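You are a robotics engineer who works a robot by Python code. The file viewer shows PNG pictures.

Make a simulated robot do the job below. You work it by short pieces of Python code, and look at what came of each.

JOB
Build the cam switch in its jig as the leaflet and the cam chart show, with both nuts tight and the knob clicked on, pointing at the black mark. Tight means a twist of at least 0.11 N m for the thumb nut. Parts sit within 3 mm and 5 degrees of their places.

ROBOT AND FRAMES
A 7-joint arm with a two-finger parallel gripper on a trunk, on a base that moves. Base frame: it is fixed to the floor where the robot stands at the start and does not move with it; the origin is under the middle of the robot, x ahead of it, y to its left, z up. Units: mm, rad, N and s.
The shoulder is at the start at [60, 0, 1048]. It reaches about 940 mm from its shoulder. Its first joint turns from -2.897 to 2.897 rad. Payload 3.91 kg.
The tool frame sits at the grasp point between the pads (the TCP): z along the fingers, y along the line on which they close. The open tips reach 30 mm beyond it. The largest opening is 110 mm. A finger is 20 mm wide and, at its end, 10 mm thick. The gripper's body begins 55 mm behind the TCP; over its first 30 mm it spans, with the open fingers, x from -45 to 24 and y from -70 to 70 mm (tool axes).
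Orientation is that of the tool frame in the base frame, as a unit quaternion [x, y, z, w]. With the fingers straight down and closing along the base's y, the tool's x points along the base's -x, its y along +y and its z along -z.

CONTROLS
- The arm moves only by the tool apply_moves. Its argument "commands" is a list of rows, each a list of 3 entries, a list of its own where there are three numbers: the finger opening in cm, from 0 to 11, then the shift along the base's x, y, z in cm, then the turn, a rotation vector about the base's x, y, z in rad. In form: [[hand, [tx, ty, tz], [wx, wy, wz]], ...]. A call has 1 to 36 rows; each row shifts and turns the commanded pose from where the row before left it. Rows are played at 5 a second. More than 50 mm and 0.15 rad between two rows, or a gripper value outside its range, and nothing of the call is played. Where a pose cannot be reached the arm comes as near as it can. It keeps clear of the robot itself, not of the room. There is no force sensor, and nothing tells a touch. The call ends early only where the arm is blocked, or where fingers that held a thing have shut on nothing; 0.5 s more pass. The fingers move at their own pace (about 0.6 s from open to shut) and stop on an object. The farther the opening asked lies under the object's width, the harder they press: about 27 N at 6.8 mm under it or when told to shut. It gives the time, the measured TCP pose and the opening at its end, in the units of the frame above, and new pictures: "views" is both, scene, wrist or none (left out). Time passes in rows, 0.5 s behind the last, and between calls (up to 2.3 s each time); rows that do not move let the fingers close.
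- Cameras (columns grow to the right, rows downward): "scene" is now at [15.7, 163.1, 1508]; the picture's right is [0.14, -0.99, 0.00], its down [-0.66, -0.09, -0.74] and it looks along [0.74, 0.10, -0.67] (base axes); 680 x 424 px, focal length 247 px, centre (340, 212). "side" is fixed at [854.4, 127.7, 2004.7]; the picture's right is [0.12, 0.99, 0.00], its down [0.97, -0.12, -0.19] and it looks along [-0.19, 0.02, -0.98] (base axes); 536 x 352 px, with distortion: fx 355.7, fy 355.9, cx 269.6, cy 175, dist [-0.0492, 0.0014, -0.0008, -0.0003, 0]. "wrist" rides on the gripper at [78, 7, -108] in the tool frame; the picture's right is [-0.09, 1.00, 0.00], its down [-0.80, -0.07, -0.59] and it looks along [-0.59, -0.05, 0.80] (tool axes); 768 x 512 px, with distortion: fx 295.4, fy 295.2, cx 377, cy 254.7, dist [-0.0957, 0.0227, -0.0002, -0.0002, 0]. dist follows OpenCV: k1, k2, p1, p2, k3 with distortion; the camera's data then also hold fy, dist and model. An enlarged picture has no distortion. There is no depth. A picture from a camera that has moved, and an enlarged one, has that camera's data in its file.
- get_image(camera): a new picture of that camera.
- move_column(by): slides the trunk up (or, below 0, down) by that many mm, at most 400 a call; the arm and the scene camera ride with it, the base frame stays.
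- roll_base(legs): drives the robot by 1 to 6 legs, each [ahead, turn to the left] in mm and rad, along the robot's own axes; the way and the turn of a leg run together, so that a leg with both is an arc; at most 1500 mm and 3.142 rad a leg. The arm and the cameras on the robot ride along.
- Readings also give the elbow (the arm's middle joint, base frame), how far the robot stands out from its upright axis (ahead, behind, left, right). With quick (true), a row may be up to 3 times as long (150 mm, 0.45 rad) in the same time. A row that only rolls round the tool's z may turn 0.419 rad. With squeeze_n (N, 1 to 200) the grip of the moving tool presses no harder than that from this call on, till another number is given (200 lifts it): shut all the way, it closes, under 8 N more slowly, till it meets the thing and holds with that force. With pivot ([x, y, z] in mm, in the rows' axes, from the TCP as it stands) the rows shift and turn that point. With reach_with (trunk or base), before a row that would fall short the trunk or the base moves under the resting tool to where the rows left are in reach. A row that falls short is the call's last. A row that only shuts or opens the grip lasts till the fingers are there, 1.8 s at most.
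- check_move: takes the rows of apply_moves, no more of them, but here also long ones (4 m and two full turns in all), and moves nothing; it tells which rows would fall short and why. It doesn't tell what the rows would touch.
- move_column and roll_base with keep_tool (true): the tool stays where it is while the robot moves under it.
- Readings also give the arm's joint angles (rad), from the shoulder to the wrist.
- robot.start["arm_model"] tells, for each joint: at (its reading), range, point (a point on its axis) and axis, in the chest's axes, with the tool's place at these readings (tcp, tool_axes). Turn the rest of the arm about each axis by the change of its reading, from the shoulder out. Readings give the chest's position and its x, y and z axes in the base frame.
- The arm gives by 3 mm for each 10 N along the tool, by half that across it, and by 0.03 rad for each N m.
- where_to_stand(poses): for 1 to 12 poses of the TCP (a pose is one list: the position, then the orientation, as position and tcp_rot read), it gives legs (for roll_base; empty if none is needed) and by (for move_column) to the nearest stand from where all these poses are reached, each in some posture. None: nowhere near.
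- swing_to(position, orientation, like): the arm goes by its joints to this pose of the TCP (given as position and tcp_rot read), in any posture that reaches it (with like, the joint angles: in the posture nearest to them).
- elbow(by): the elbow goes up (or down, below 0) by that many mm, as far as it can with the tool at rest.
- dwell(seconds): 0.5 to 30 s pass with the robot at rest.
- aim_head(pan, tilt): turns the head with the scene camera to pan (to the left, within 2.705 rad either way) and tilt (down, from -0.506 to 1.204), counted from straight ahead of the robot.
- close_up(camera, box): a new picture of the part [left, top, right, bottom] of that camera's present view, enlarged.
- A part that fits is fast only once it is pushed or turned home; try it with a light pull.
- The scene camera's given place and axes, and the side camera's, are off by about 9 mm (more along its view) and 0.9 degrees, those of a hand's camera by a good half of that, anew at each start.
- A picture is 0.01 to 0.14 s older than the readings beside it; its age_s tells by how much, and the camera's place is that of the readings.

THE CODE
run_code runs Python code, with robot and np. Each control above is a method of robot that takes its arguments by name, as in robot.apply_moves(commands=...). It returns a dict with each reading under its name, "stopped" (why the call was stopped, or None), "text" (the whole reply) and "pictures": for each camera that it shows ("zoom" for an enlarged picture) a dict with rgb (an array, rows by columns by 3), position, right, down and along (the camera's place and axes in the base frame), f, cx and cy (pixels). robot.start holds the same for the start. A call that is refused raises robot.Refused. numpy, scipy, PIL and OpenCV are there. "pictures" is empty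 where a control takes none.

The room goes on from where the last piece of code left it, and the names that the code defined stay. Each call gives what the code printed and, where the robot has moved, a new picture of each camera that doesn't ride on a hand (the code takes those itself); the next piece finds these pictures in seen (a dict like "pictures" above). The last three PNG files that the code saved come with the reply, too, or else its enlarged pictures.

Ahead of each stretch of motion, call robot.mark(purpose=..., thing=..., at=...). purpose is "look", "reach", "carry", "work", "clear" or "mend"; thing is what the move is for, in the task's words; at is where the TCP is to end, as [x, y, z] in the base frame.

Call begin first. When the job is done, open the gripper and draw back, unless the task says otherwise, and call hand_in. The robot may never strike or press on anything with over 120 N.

Request:
begin()

```text
The code runs in /workdir/runs/start0.
time_s: 0.0
position: [291.5, -203.0, 1149.1]
tcp_rot: [0.0, 1.0, -0.001, 0.0]
opening: 110.0
joint angles: [-0.3, -0.312, -0.817, 2.082, -0.236, 1.285, -0.422]
elbow: [-21.3, -52.6, 1415.3]
trunk travel left (down, up): [-493.0, 117.0]
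robot x, y, heading: [-2.7, -1.8, 0.0]
stands out: [343.0, 250.0, 258.0, 274.0]
chest position: [0.1, 0.3, 1049.2]
chest axes: [[1.0, 0.0, 0.0], [0.0, 1.0, 0.0], [0.0, 0.0, 1.0]]
head pan, tilt: [0.14, 0.733]
at 0 s; pictures: scene, side
```

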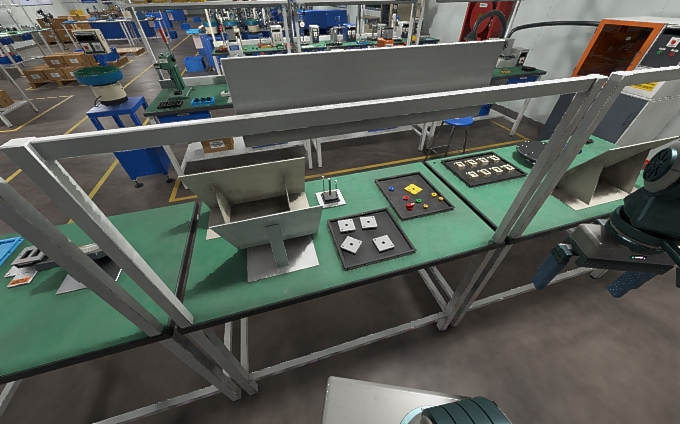

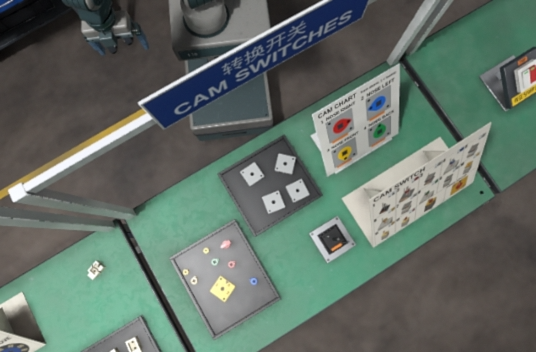

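```python
from PIL import Image
import json
print({k:(v if k!='pictures' else None) for k,v in robot.start.items()})
def save(p,name):
    Image.fromarray(np.asarray(p['rgb']).astype(np.uint8)).save(name)
def zoom(cam,box,name):
    r=robot.close_up(camera=cam,box=box)
    p=r['pictures']['zoom']; save(p,name); return p
z1=zoom('side',[300,55,420,185],'a.png')
z2=zoom('side',[350,115,500,255],'b.png')
z3=zoom('side',[160,125,370,345],'c.png')
print({k:(v if k!='rgb' else v.shape) for k,v in z1.items()})
```

```text
{'stopped': None, 'text': 'time_s: 0.0\nposition: [291.5, -203.0, 1149.1]\ntcp_rot: [0.0, 1.0, -0.001, 0.0]\nopening: 110.0\njoint angles: [-0.3, -0.312, -0.817, 2.082, -0.236, 1.285, -0.422]\nelbow: [-21.3, -52.6, 1415.3]\ntrunk travel left (down, up): [-493.0, 117.0]\nrobot x, y, heading: [-2.7, -1.8, 0.0]\nstands out: [343.0, 250.0, 258.0, 274.0]\nchest position: [0.1, 0.3, 1049.2]\nchest axes: [[1.0, 0.0, 0.0], [0.0, 1.0, 0.0], [0.0, 0.0, 1.0]]\nhead pan, tilt: [0.14, 0.733]', 'time_s': 0.0, 'position': [291.5, -203.0, 1149.1], 'tcp_rot': [0.0, 1.0, -0.001, 0.0], 'opening': 110.0, 'joint angles': [-0.3, -0.312, -0.817, 2.082, -0.236, 1.285, -0.422], 'elbow': [-21.3, -52.6, 1415.3], 'trunk travel left (down, up)': [-493.0, 117.0], 'robot x, y, heading': [-2.7, -1.8, 0.0], 'stands out': [343.0, 250.0, 258.0, 274.0], 'chest position': [0.1, 0.3, 1049.2], 'chest axes': [[1.0, 0.0, 0.0], [0.0, 1.0, 0.0], [0.0, 0.0, 1.0]], 'head pan, tilt': [0.14, 0.733], 'pictures': None, 'arm_model': {'at': [-0.30089, -0.31259, -0.81647, 2.082, -0.23562, 1.28509, -0.42307], 'range': [[-2.86234, 2.86234], [-1.46608, 2.05949], [-2.56563, 2.56563], [0.03491, 2.56563], [-2.86234, 2.86234], [-2.00713, 2.00713], [-3.00197, 3.00197]], 'point': [[60.0, 0.0, -159.9], [60.0, 0.0, 0.1],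 [26.5, -10.4, 108.5], [-19.9, -53.7, 369.6], [83.9, -110.1, 373.3], [292.1, -203.9, 306.2], [292.1, -203.9, 236.2]], 'axis': [[0.0, 0.0, -1.0], [-0.2963, 0.9551, 0.0], [-0.2937, -0.0911, 0.9516], [0.4594, 0.8595, 0.2241], [0.8748, -0.3941, -0.2819], [0.4108, 0.9117, 0.0001], [0.0, 0.0001, -1.0]], 'slides': [False, False, False, False, False, False, False], 'tcp': [292.1, -203.9, 101.2], 'tool_axes': [[-1.0, 0.0002, 0.0], [0.0002, 1.0, 0.0001], [0.0, 0.0001, -1.0]]}}
{'position': array([ 854.4,  127.7, 2004.7]), 'right': array([0.1196, 0.9928, 0.    ]), 'down': array([ 0.975 , -0.1174, -0.1886]), 'along': array([-0.1873,  0.0226, -0.9821]), 'f': 947.5, 'cx': 24.1, 'cy': 323.7, 'age_s': 0.106, 'rgb': (351, 536, 3)}
at 0 s; pictures: a.png, b.png, c.png
```

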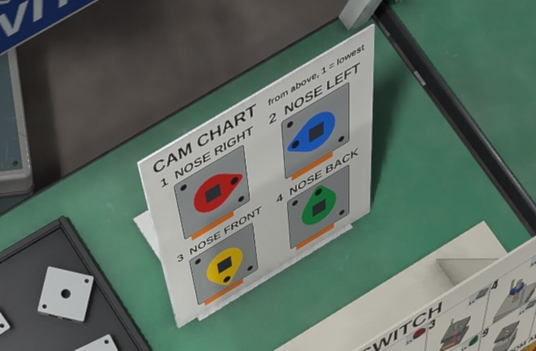

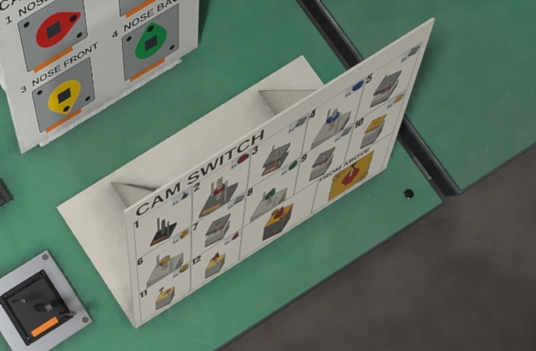

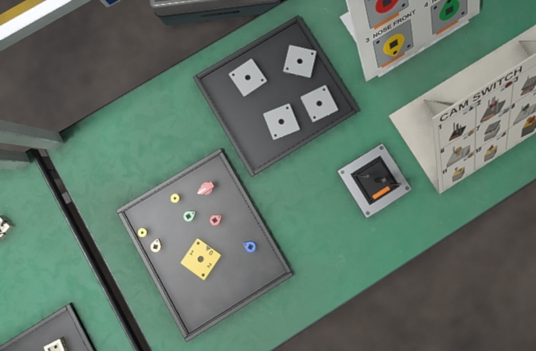

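```python
def big(p,name,s=2):
    im=Image.fromarray(np.asarray(p['rgb']).astype(np.uint8)); im=im.resize((int(im.width*s),int(im.height*s)),Image.LANCZOS); im.save(name)
def zoom(cam,box,name=None,s=2):
    r=robot.close_up(camera=cam,box=box)
    p=r['pictures']['zoom']
    if name: big(p,name,s)
    return p
l1=zoom('side',[362,180,442,240],'a.png')
l2=zoom('side',[415,145,495,205],'b.png')
l3=zoom('side',[362,200,442,255],'c.png')
```

```text
at 0 s; pictures: a.png, b.png, c.png
```

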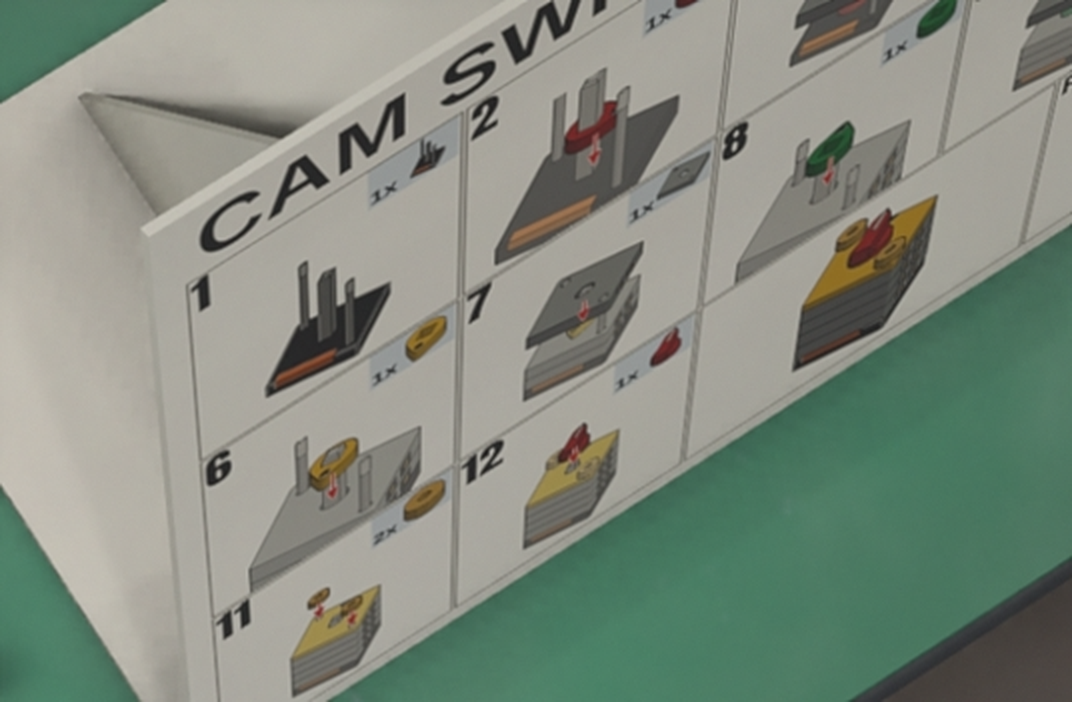

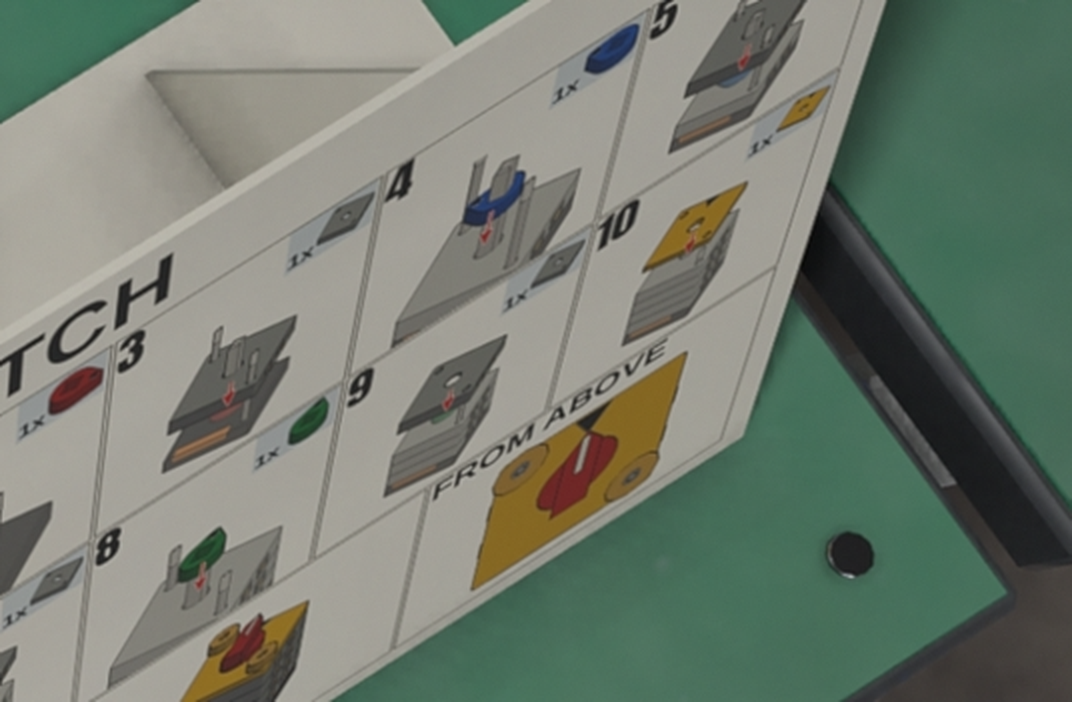

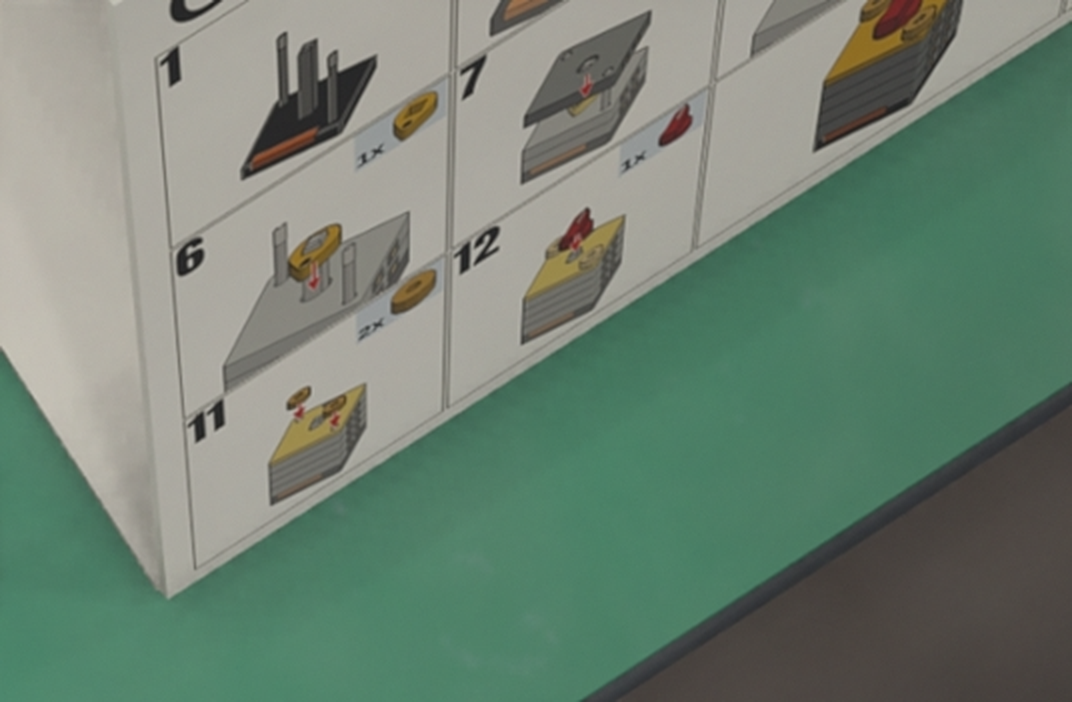

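```python
j1=zoom('side',[300,215,365,265],'a.png')
j2=zoom('side',[175,232,270,308],'b.png')
j3=zoom('side',[230,145,320,220],'c.png')
for j in (j1,j2,j3): print(j['f'],j['cx'],j['cy'],j['rgb'].shape)
```

```text
2466.3 -171.0 -277.6 (351, 536, 3)
1612.7 483.7 -258.8 (351, 536, 3)
1661.8 242.5 140.1 (351, 536, 3)
at 0 s; pictures: a.png, b.png, c.png
```

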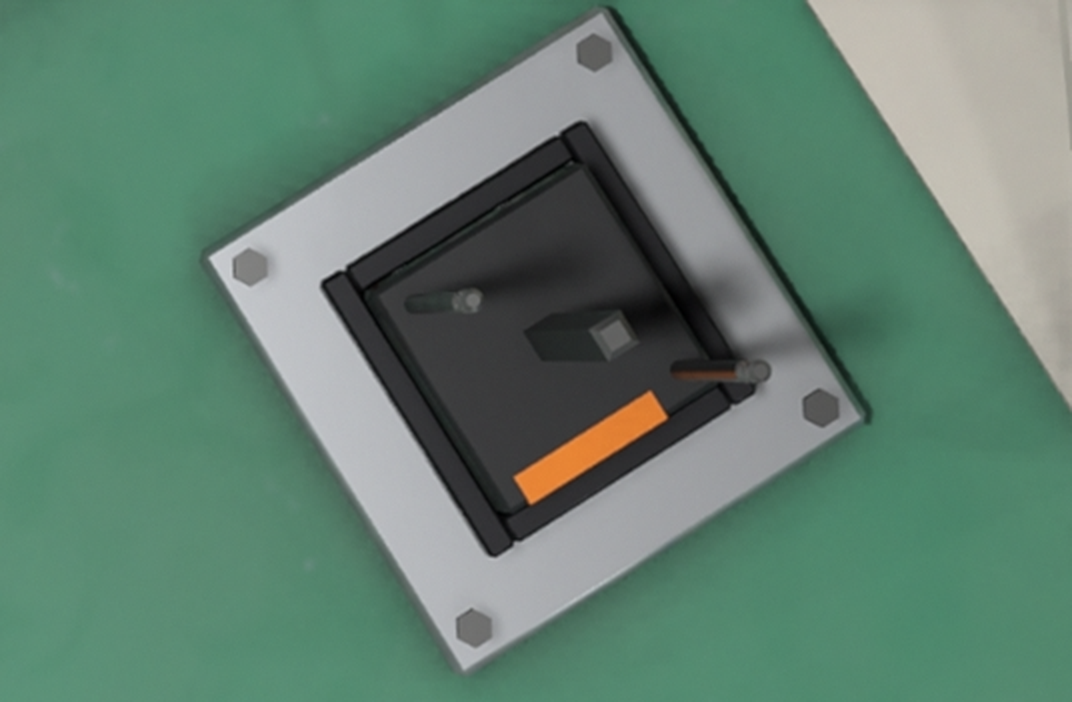

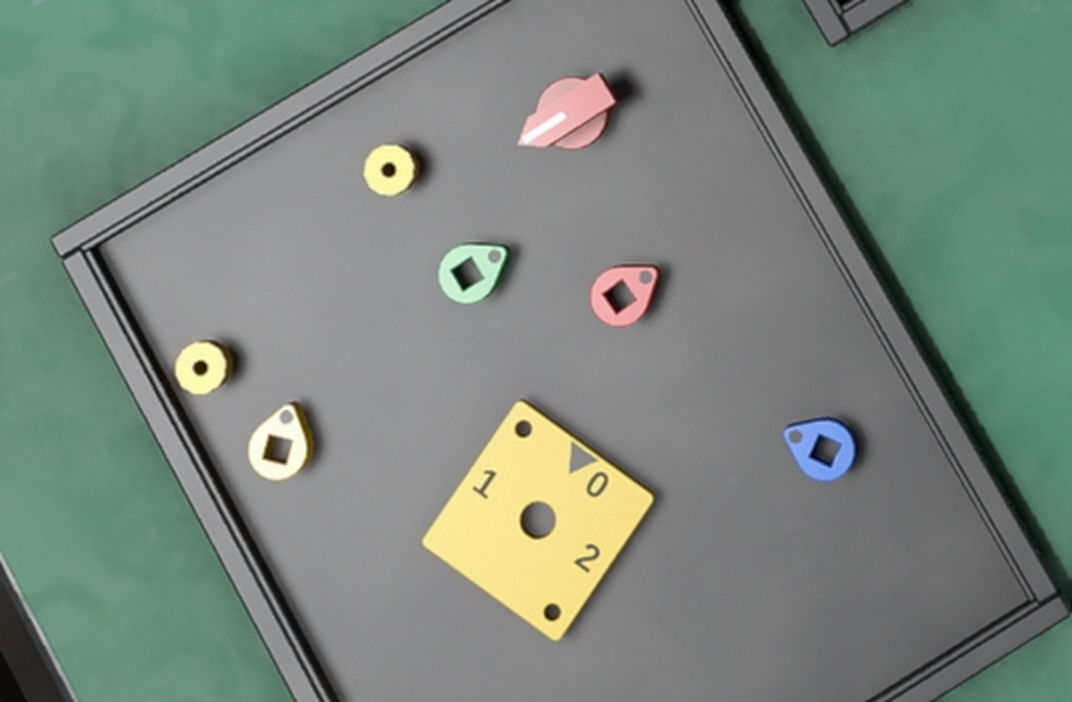

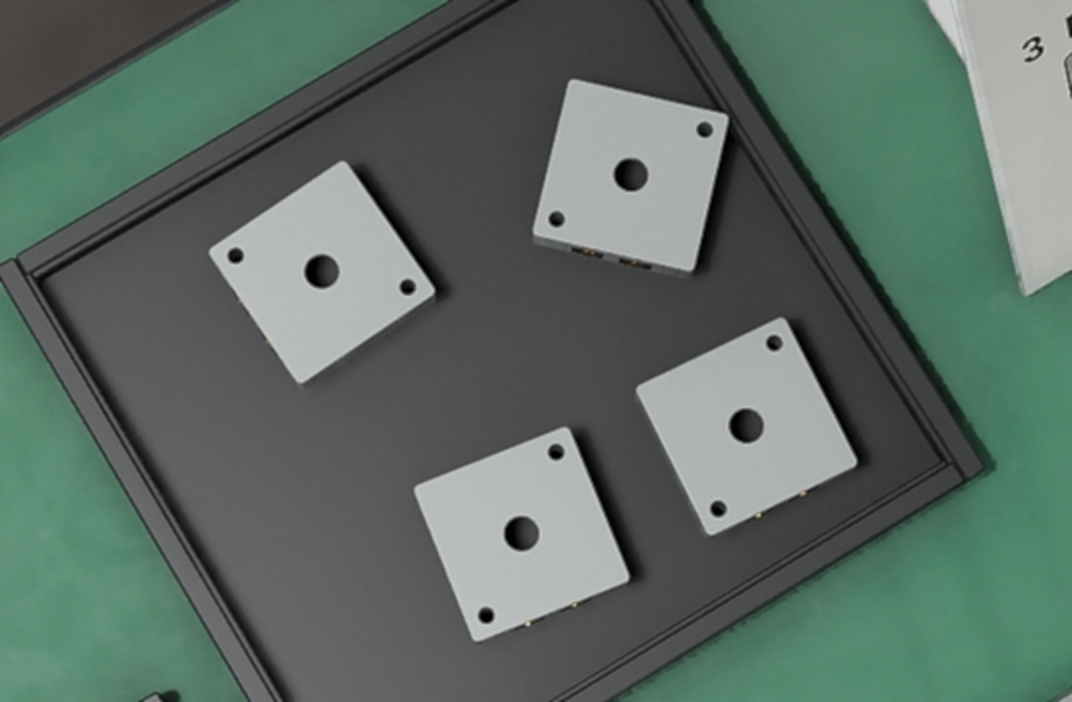

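```python
s1=zoom('scene',[300,168,360,212],'a.png',1.6)
s2=zoom('scene',[372,165,458,225],'b.png',1.6)
s3=zoom('scene',[322,203,422,273],'c.png',1.6)
for j in (s1,s2,s3): print(j['f'],j['cx'],j['cy'],j['rgb'].shape)
```

```text
2381.7 436.4 424.0 (424, 680, 3)
1746.6 -190.0 332.1 (424, 680, 3)
1497.1 146.2 54.5 (424, 680, 3)
at 0 s; pictures: a.png, b.png, c.png
```

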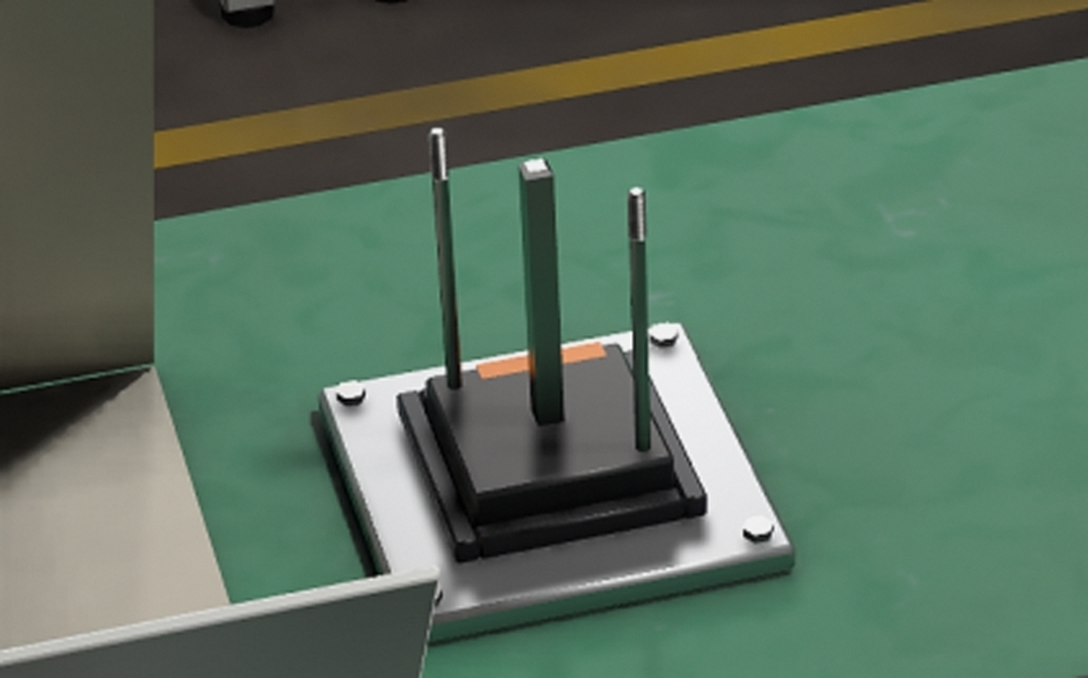

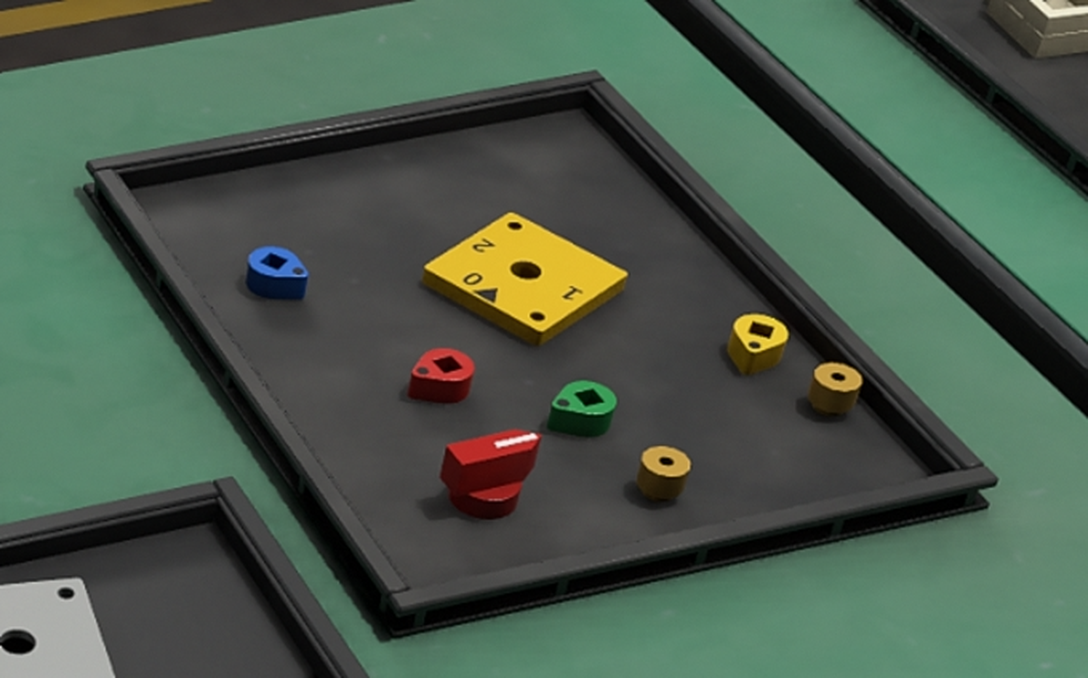

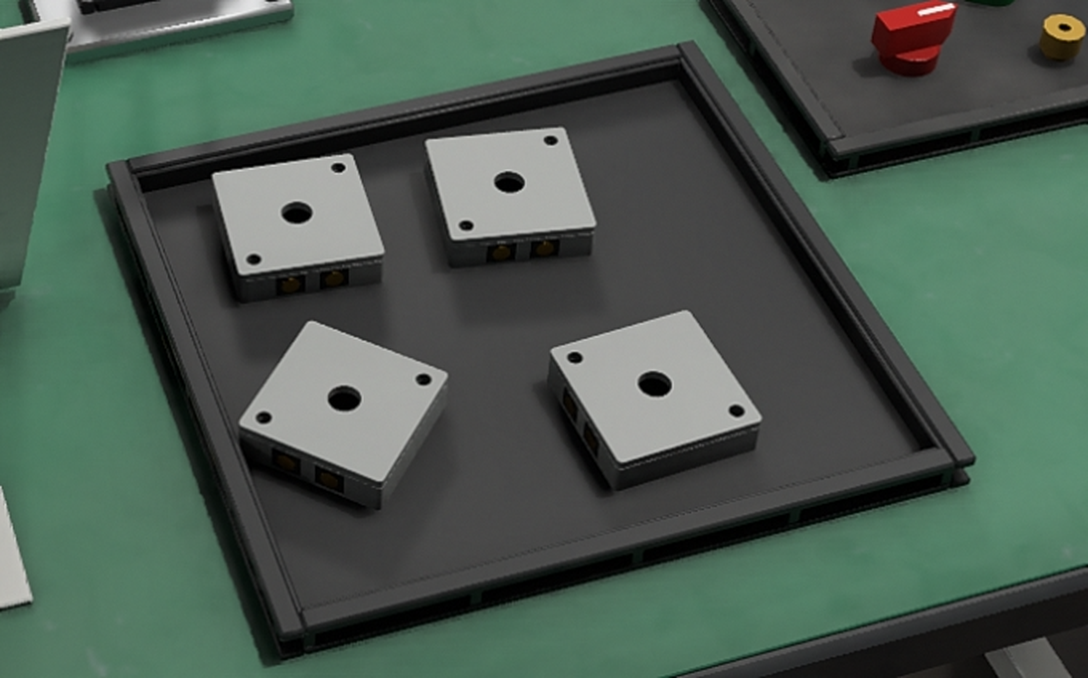

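```python
import cv2
from scipy.spatial.transform import Rotation as Rot
from scipy.optimize import least_squares
np.set_printoptions(precision=3,suppress=True,linewidth=150)
def camR(p):
    M=np.array([p['right'],p['down'],p['along']],float)
    u,s,vt=np.linalg.svd(M); return u@vt
def ray(p,u,v,s=1):
    u=(u+0.5)/s-0.5; v=(v+0.5)/s-0.5
    if p.get('dist') is not None:
        K=np.array([[p['f'],0,p['cx']],[0,p.get('fy',p['f']),p['cy']],[0,0,1]])
        x,y=cv2.undistortPointsIter(np.array([[[u,v]]],float),K,np.array(p['dist'],float),None,None,(3,50,1e-9))[0,0]
    else: x,y=(u-p['cx'])/p['f'],(v-p['cy'])/p['f']
    d=camR(p).T@np.array([x,y,1]); return np.array(p['position'],float),d/np.linalg.norm(d)
def tri(*rs):
    A=np.zeros((3,3));b=np.zeros(3)
    for o,d in rs:
        M=np.eye(3)-np.outer(d,d);A+=M;b+=M@o
    X=np.linalg.solve(A,b)
    return X,[round(float(np.linalg.norm(np.cross(X-o,d))),1) for o,d in rs]
def onz(r,z):
    o,d=r; return o+d*(z-o[2])/d[2]
def proj(p,X,s=1):
    X=np.atleast_2d(X); c=(X-np.array(p['position']))@camR(p).T
    x=c[:,0]/c[:,2];y=c[:,1]/c[:,2]
    if p.get('dist') is not None:
        k1,k2,p1,p2,k3=p['dist'];r2=x*x+y*y;g=1+k1*r2+k2*r2**2+k3*r2**3
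        x,y=x*g+2*p1*x*y+p2*(r2+2*x*x),y*g+p1*(r2+2*y*y)+2*p2*x*y
    uv=np.c_[x*p['f']+p['cx'],y*p.get('fy',p['f'])+p['cy']]
    return (uv+0.5)*s-0.5
pairs={'shaft':(j1,613,335,s1,535,164),'rodF':(j1,760,370,s1,436,130),'rodB':(j1,472,300,s1,637,190),
'boltFL':(j1,473,628,s1,664,331),'boltFR':(j1,820,408,s1,350,390),'boltBL':(j1,250,267,s1,758,525),
'blue':(j2,824,451,s2,273,261),'red':(j2,619,296,s2,447,363),'green':(j2,466,274,s2,589,396),'yel':(j2,277,450,s2,760,329),
'nut1':(j2,388,170,s2,666,461),'nut2':(j2,200,368,s2,837,376),'face':(j2,537,520,s2,526,269),'knobtip':(j2,519,144,s2,541,434),
'pA':(j3,321,271,s3,654,383),'pB':(j3,631,174,s3,344,397),'pC':(j3,746,425,s3,296,212),'pD':(j3,521,533,s3,509,181)}
for k,(a,u,v,b,u2,v2) in pairs.items():
    print(k,*tri(ray(a,u,v,2),ray(b,u2,v2,1.6)))
S0=robot.start['pictures']['scene'];D0=robot.start['pictures']['side']
print({k:v for k,v in D0.items() if k!='rgb'},{k:v for k,v in S0.items() if k!='rgb'})
big(S0,'a.png',2);big(D0,'b.png',2)
```

```text
shaft [867.129 331.472 918.298] [3.1, 3.1]
rodF [878.344 361.365 919.238] [3.4, 3.4]
rodB [856.042 301.787 920.204] [3.3, 3.3]
boltFL [931.104 306.831 817.119] [3.9, 3.9]
boltFR [891.097 395.617 815.908] [4.4, 4.4]
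boltBL [842.184 266.675 818.635] [3.9, 3.9]
blue [968.065  60.6   822.909] [2.3, 2.3]
red [906.376  -5.662 825.354] [2.3, 2.3]
green [892.247 -58.662 826.087] [2.2, 2.2]
yel [ 944.257 -129.888  826.41 ] [2.0, 2.0]
nut1 [852.861 -82.477 829.268] [2.1, 2.1]
nut2 [ 912.968 -153.722  830.074] [1.9, 1.9]
face [979.302 -42.386 821.168] [2.3, 2.3]
knobtip [849.449 -34.133 839.651] [2.4, 2.4]
pA [619.9   93.69 831.69] [2.7, 2.7]
pB [597.85  207.985 830.915] [3.7, 3.7]
pC [693.494 237.326 828.844] [3.5, 3.5]
pD [722.242 153.28  829.723] [3.0, 3.0]
{'position': array([ 854.4,  127.7, 2004.7]), 'right': array([0.12 , 0.993, 0.   ]), 'down': array([ 0.975, -0.117, -0.189]), 'along': array([-0.187,  0.023, -0.982]), 'f': 355.7, 'cx': 269.6, 'cy': 175.0, 'fy': 355.9, 'dist': array([-0.049,  0.001, -0.001, -0.   ,  0.   ]), 'model': 'radial', 'age_s': 0.106} {'position': array([  15.7,  163.1, 1508. ]), 'right': array([ 0.14, -0.99,  0.  ]), 'down': array([-0.662, -0.094, -0.744]), 'along': array([ 0.736,  0.104, -0.669]), 'f': 247.2, 'cx': 340.0, 'cy': 212.0, 'age_s': 0.025}
at 0 s; pictures: a.png, b.png
```

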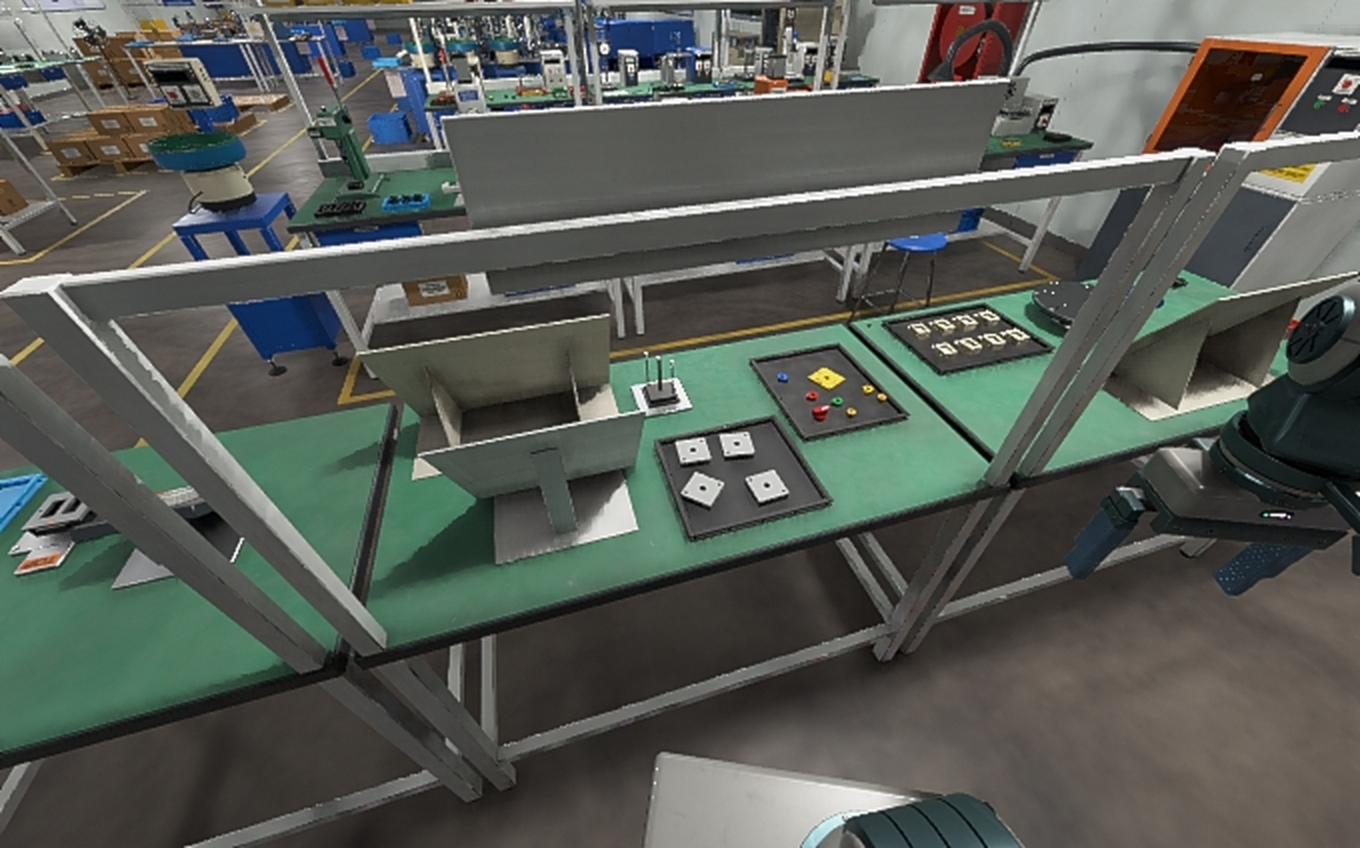

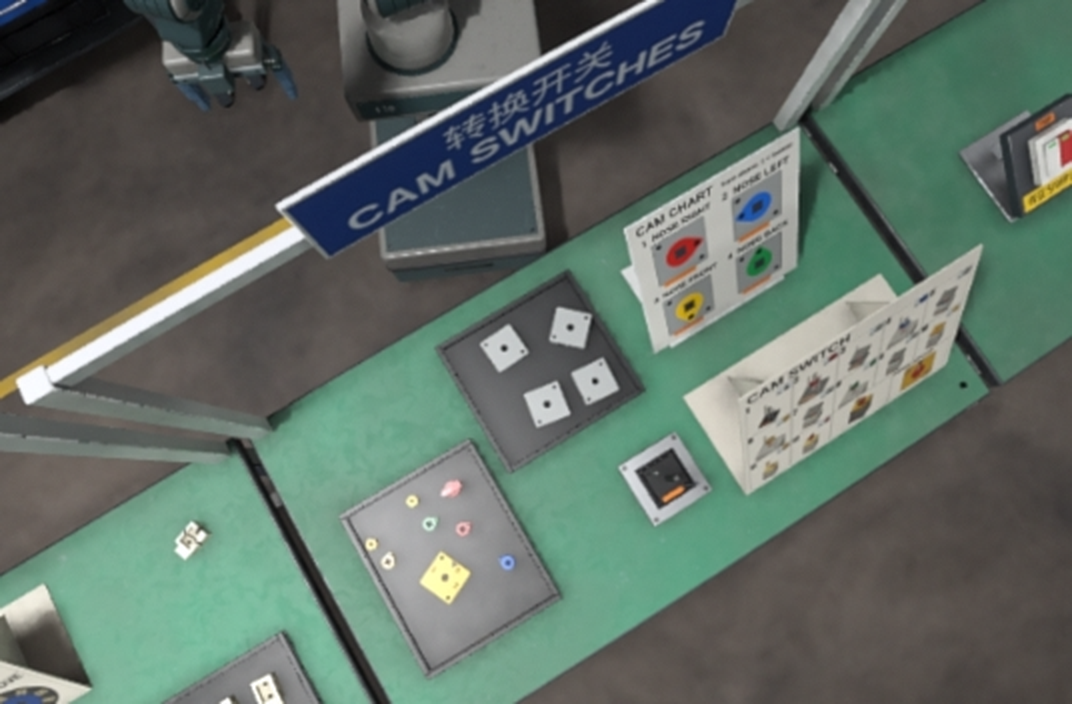

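```python
P={'signTR':(279,208,1006,79),'signBR':(328,257,965,228),'postR_top':(30,385,1198,152),'postR_bot':(268,430,1000,483),'postL_bot':(785,128,372,645),
'chartTL':(626,228,645,412),'chartTR':(799,128,418,455),'leafTL':(738,398,609,314),'leafTR':(982,245,357,352),
'benchFL':(385,704,850,323),'benchFR':(988,392,403,403),'leafbaseBL':(684,397,618,412),'leafbaseBR':(881,275,413,478),'chartbaseBL':(622,272,638,528)}
for k,(u,v,u2,v2) in P.items(): print(k,*tri(ray(D0,u,v,2),ray(S0,u2,v2,2)))
for uv in [(360,656),(990,484),(700,562)]: print(onz(ray(S0,*uv,2),810))
def Rdown(yaw):
    return Rot.from_euler('z',yaw)*Rot.from_quat([0,1,0,0])
pts=[[867,331,960],[867,331,850],[968,60,850],[913,-154,850],[979,-42,850],[620,94,850],[598,208,850]]
for yaw in (0.42,0.42+np.pi/2,0.42-np.pi/2,0.42+np.pi):
    print(robot.where_to_stand(poses=[p+list(Rdown(yaw).as_quat()) for p in pts])['text'])
w=robot.get_image(camera='wrist')['pictures']['wrist'];big(w,'a.png',1.4)
print({k:v for k,v in w.items() if k!='rgb'})
zoom('side',[60,0,180,70],'b.png');zoom('scene',[520,130,680,310],'c.png',1.6)
```

```text
signTR [ 601.03  -59.42 1441.99] [3.9, 3.9]
signBR [ 596.725  -64.266 1306.499] [3.2, 3.2]
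postR_top [ 709.817 -329.422 1365.384] [2.5, 2.5]
postR_bot [ 703.9   -327.372  811.352] [11.4, 11.4]
postL_bot [265.437 650.954 800.714] [5.9, 5.9]
chartTL [ 518.72   286.067 1068.454] [2.8, 2.8]
chartTR [ 399.048  554.087 1068.251] [5.5, 5.5]
leafTL [ 771.666  400.292 1069.005] [2.6, 2.6]
leafTR [ 603.83   778.252 1067.236] [7.7, 7.7]
benchFL [1147.255 -121.409  876.095] [18.6, 18.6]
benchFR [792.786 921.152 789.645] [6.3, 6.3]
leafbaseBL [740.054 383.512 866.954] [7.7, 7.7]
leafbaseBR [566.937 761.743 808.575] [8.6, 8.6]
chartbaseBL [507.376 309.586 816.449] [4.2, 4.2]
[246.088 645.049 810.   ]
[ 700.941 -322.229  810.   ]
[460.38  194.147 810.   ]
legs: [[0.0, -0.464], [335.4, 0.0], [0.0, 0.988]]
by: 0.0
legs: [[0.0, -0.464], [335.4, 0.0], [0.0, 0.988]]
by: 0.0
legs: [[0.0, -0.464], [335.4, 0.0], [0.0, 0.988]]
by: 0.0
legs: [[0.0, -0.464], [335.4, 0.0], [0.0, 0.988]]
by: 0.0
{'position': array([ 214.6, -197.3, 1257.6]), 'right': array([ 0.087,  0.996, -0.001]), 'down': array([ 0.801, -0.069,  0.594]), 'along': array([ 0.592, -0.053, -0.804]), 'f': 295.4, 'cx': 377.0, 'cy': 254.7, 'fy': 295.2, 'dist': array([-0.096,  0.023, -0.   , -0.   ,  0.   ]), 'model': 'radial', 'age_s': 0.028}
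at 0 s; pictures: scene, side, a.png, b.png, c.png
```

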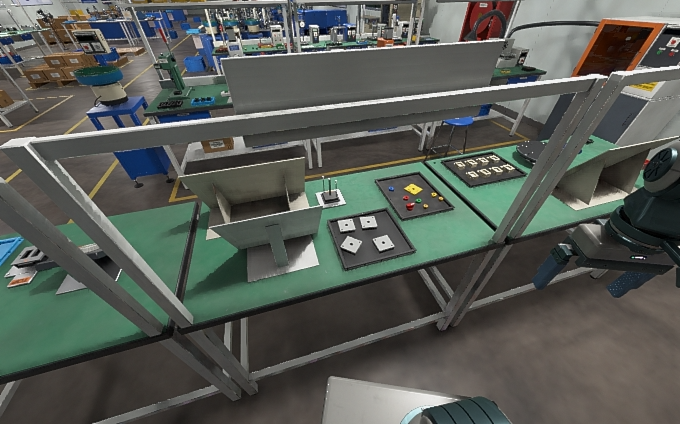

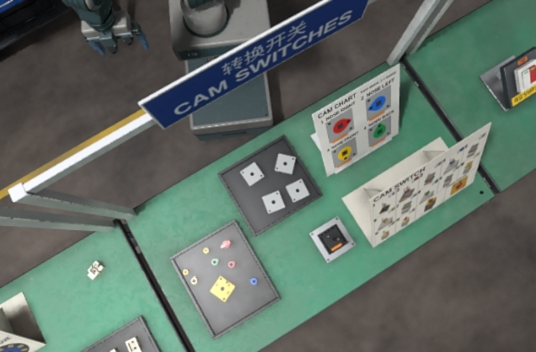

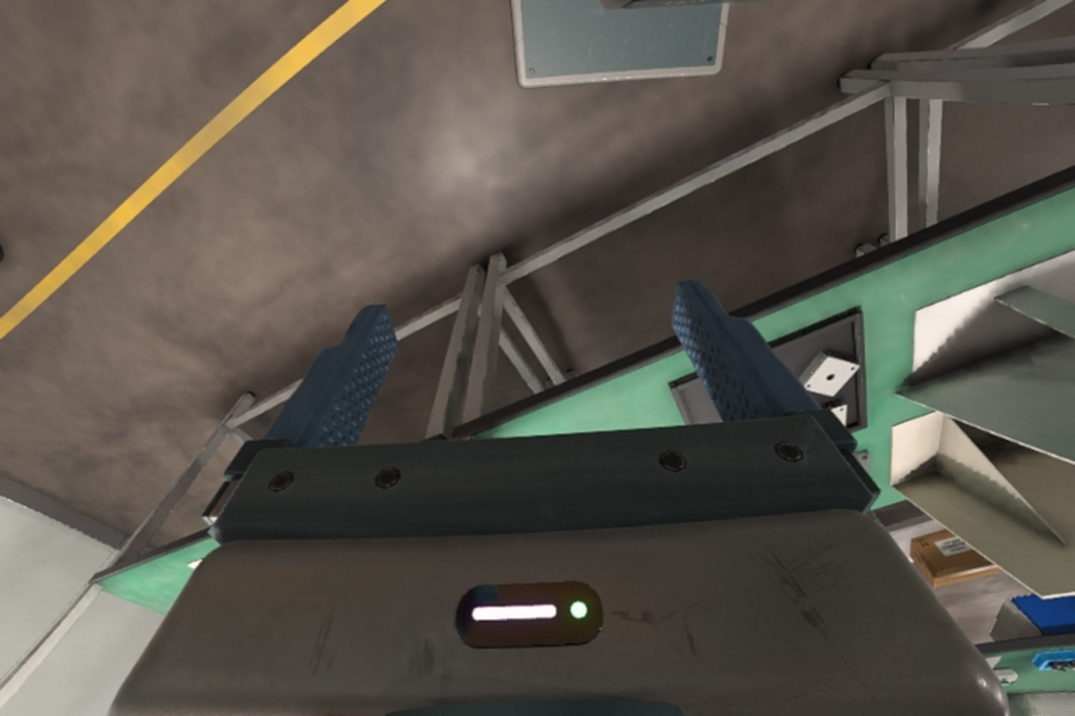

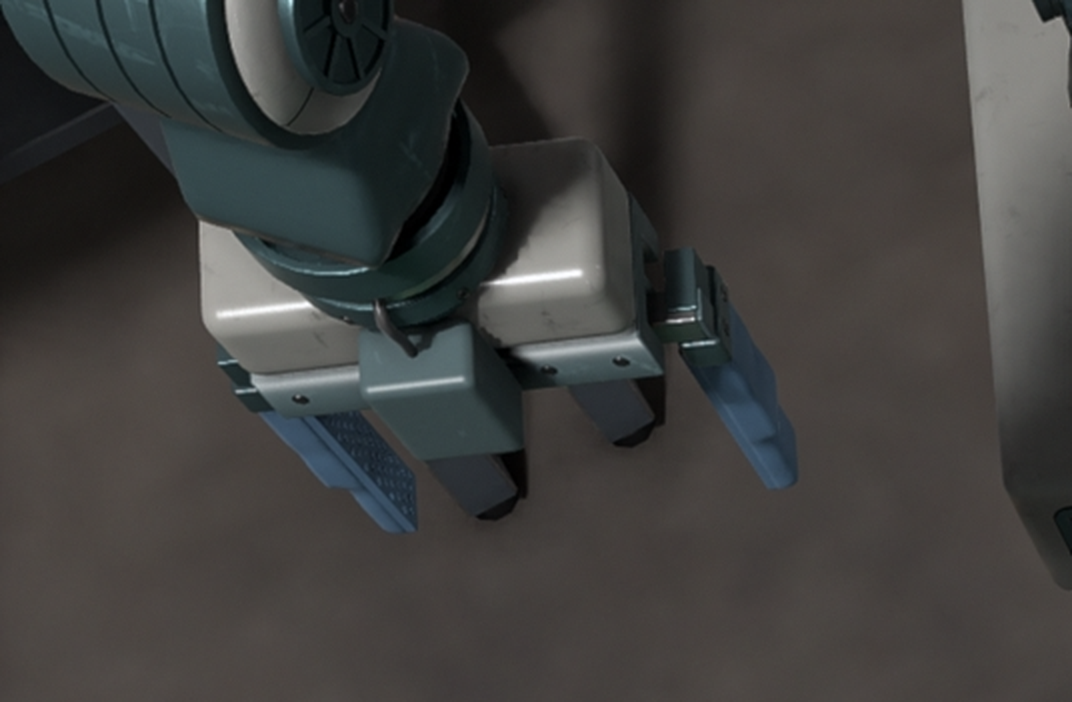

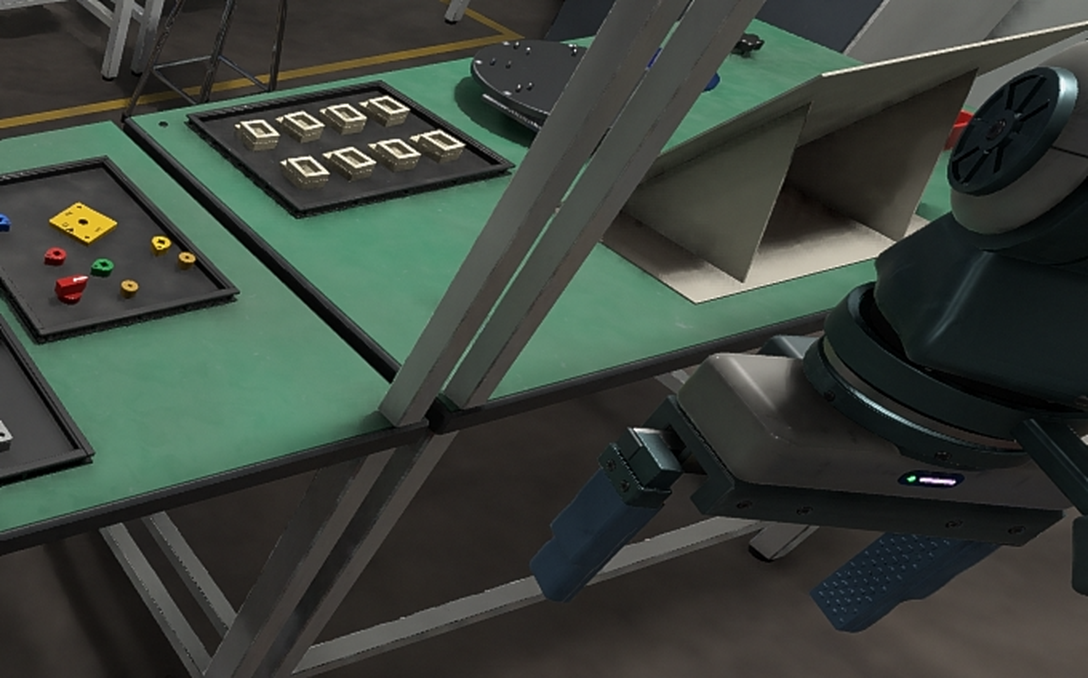

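```python
AM=robot.start['arm_model']
Q0=np.array(AM['at']);PT=np.array(AM['point']);AX=np.array(AM['axis']);AX/=np.linalg.norm(AX,axis=1)[:,None];RNG=np.array(AM['range'])
def fk(q):
    R=np.eye(3);t=np.zeros(3);pts=[];axs=[]
    for i in range(7):
        pts.append(R@PT[i]+t);axs.append(R@AX[i])
        Ri=Rot.from_rotvec(AX[i]*(q[i]-Q0[i])).as_matrix();ti=PT[i]-Ri@PT[i]
        t=R@ti+t;R=R@Ri
    return R@np.array(AM['tcp'])+t,R@np.array(AM['tool_axes']).T,np.array(pts),np.array(axs)
print(fk(np.zeros(7)))
for q4 in (0.035,0.3,0.5,0.7,1,1.5,2,2.5):
    p=fk([0,0,0,q4,0,0,0])[2];print(q4,np.linalg.norm(p[5]-p[1]))
print(tri(ray(D0,385,262,2),ray(w,520,88,1.4)),tri(ray(D0,545,243,2),ray(w,722,74,1.4)))
print(tri(ray(D0,345,97,2),ray(w,603,5,1.4)))
print('bar',tri(ray(S0,890,628,2),ray(w,503,277,1.4)),tri(ray(S0,503,750,2),ray(w,885,92,1.4)))
print('upper tier',tri(ray(S0,658,755,2),ray(D0,540,72,2)))
TH=0.424;U=np.array([np.cos(TH),np.sin(TH),0]);V=np.array([-np.sin(TH),np.cos(TH),0]);Z=np.array([0,0,1.])
B=np.array([U,V,Z])
for k,(a,u,v,b,u2,v2) in pairs.items(): print(k,B@tri(ray(a,u,v,2),ray(b,u2,v2,1.6))[0])
for k,(u,v,u2,v2) in P.items(): print(k,B@tri(ray(D0,u,v,2),ray(S0,u2,v2,2))[0])
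print('leaf BL',B@onz(ray(D0,746,493,2),810),'chartBL',B@onz(ray(D0,655,352,2),825))
print(robot.check_move(commands=[[11,[20,10,-20],[0,0,0.4]]]))
zoom('side',[150,0,300,150],'a.png')
```

```text
(array([ 60.069,  -0.042, 935.05 ]), array([[ 1.,  0.,  0.],
       [-0.,  1., -0.],
       [-0.,  0.,  1.]]), array([[  60.   ,    0.   , -159.9  ],
       [  60.   ,    0.   ,    0.1  ],
       [  59.958,   -0.007,  114.034],
       [  97.831,   -0.034,  380.054],
       [  60.043,    0.007,  492.042],
       [  60.064,   -0.006,  730.05 ],
       [  60.064,   -0.018,  800.05 ]]), array([[ 0.,  0., -1.],
       [ 0.,  1.,  0.],
       [ 0.,  0.,  1.],
       [ 0.,  1.,  0.],
       [ 0., -0.,  1.],
       [ 0.,  1.,  0.],
       [ 0., -0.,  1.]]))
0.035 731.1614132196345
0.3 733.0640822740609
0.5 725.99817886701
0.7 711.6908680169655
1 676.9862535546704
1.5 585.9811300943238
2 458.6984980329782
2.5 303.2445517981588
(array([ 249.761, -208.526,  261.837]), [11.1, 11.1]) (array([250.524, 208.612, 261.073]), [8.7, 8.7])
(array([ 175.602, -133.717,  903.91 ]), [12.1, 12.1])
bar (array([ 712.33 , -311.071,  203.56 ]), [3.1, 3.1]) (array([304.974, 616.152, 195.609]), [5.9, 5.9])
upper tier (array([163.848, 209.588, 907.234]), [1.9, 1.9])
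shaft [926.716 -54.625 918.298]
rodF [949.236 -31.992 919.238]
rodB [904.398 -77.12  920.204]
boltFL [ 974.889 -103.403  817.119]
boltFR [974.952  -6.02  815.908]
boltBL [ 877.322 -103.421  818.635]
blue [ 907.275 -343.037  822.909]
red [ 823.788 -378.052  825.354]
green [ 789.105 -420.547  826.087]
yel [ 807.206 -506.863  826.41 ]
nut1 [ 743.409 -426.049  829.268]
nut2 [ 768.883 -515.713  830.074]
face [ 875.147 -441.527  821.168]
knobtip [ 760.188 -380.582  839.651]
pA [ 603.553 -169.639  831.69 ]
pB [630.478 -56.393 830.915]
pC [729.724 -69.    828.844]
pD [ 721.349 -157.43   829.723]
signTR [ 523.363 -301.428 1441.99 ]
signBR [ 517.446 -304.074 1306.499]
postR_top [ 511.436 -592.278 1365.384]
postR_bot [ 506.886 -587.975  811.352]
postL_bot [509.741 484.109 800.714]
chartTL [ 590.478   47.33  1068.454]
chartTR [ 591.669  340.851 1068.251]
leafTL [ 868.019   47.375 1069.005]
leafTR [ 870.541  460.917 1067.236]
benchFL [ 995.718 -582.65   876.095]
benchFR [1101.556  513.425  789.645]
leafbaseBL [832.303  45.087 866.954]
leafbaseBR [830.124 461.048 808.575]
chartbaseBL [589.815  73.432 816.449]
leaf BL [1017.659   51.832  810.   ] chartBL [740.478  47.583 825.   ]
{'stopped': None, 'text': 'every row is in reach', 'every row is in reach': '', 'pictures': {}}
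at 0 s; pictures: scene, side, a.png
```

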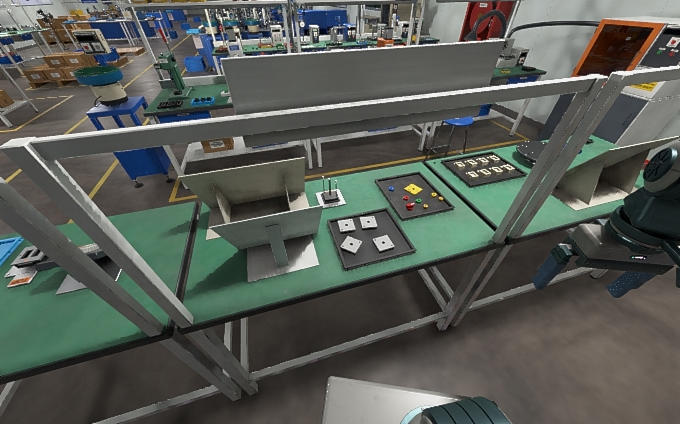

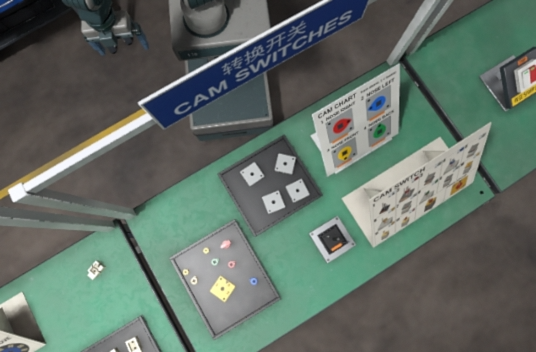

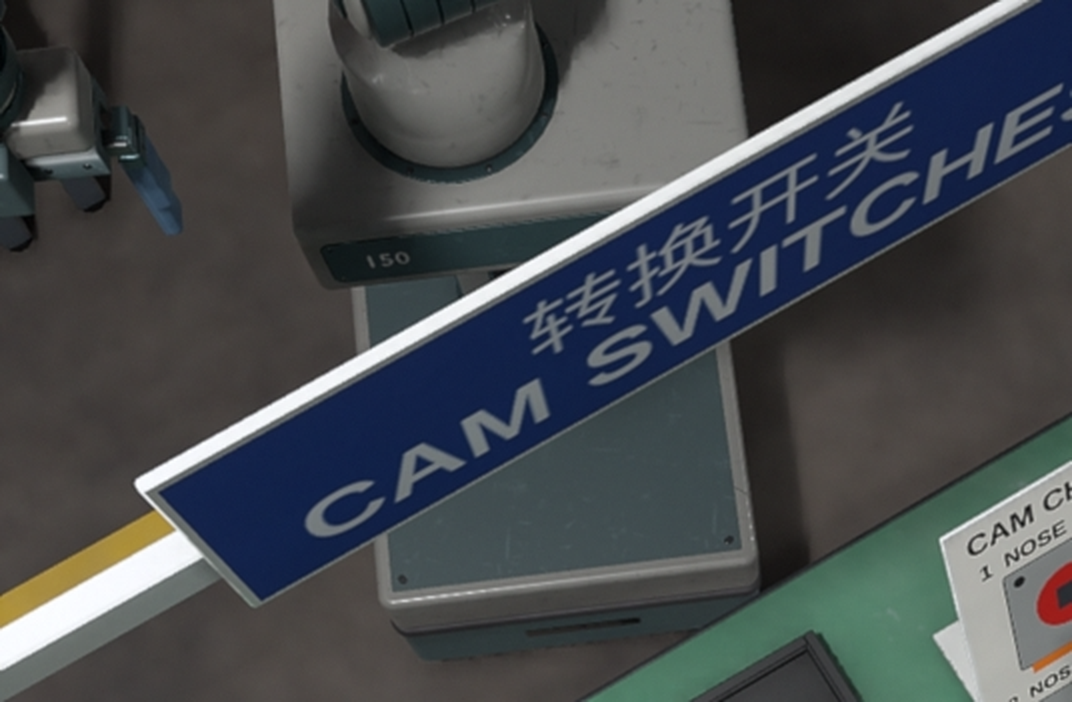

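```python
for n,uv in dict(wall1=(0,474),wall2=(125,538),leg=(247,398),legR=(497,258),legL=(845,82)).items(): print(n,B@onz(ray(w,*uv,1.4),0))
def ortho(p,u0,u1,v0,v1,z,res,s=1):
    # picture: up = +u, left = +v
    us=np.arange(u1,u0,-res);vs=np.arange(v1,v0,-res)
    uu,vv=np.meshgrid(us,vs,indexing='ij')
    X=np.c_[uu.ravel(),vv.ravel(),np.full(uu.size,z)]@B
    uv=proj(p,X);c=(X-np.array(p['position']))@camR(p).T
    bad=(c[:,2]<=0)|(np.hypot(c[:,0],c[:,1])/np.abs(c[:,2])>2.0);uv[bad]=-10
    m=uv.reshape(*uu.shape,2).astype(np.float32)
    return cv2.remap(np.asarray(p['rgb']).astype(np.uint8),m[...,0],m[...,1],cv2.INTER_CUBIC)
Image.fromarray(ortho(S0,-500,4500,-3500,3500,0,6)).save('a.png')
zoom('scene',[440,20,680,200],'b.png',1.6)
zoom('scene',[0,60,240,400],'c.png',1.6)
```

```text
wall1 [  207.78  -3649.563     0.   ]
wall2 [  924.712 -3704.823     0.   ]
leg [  528.004 -1882.423     0.   ]
legR [ 528.778 -617.164    0.   ]
legL [539.325 467.034   0.   ]
at 0 s; pictures: a.png, b.png, c.png
```

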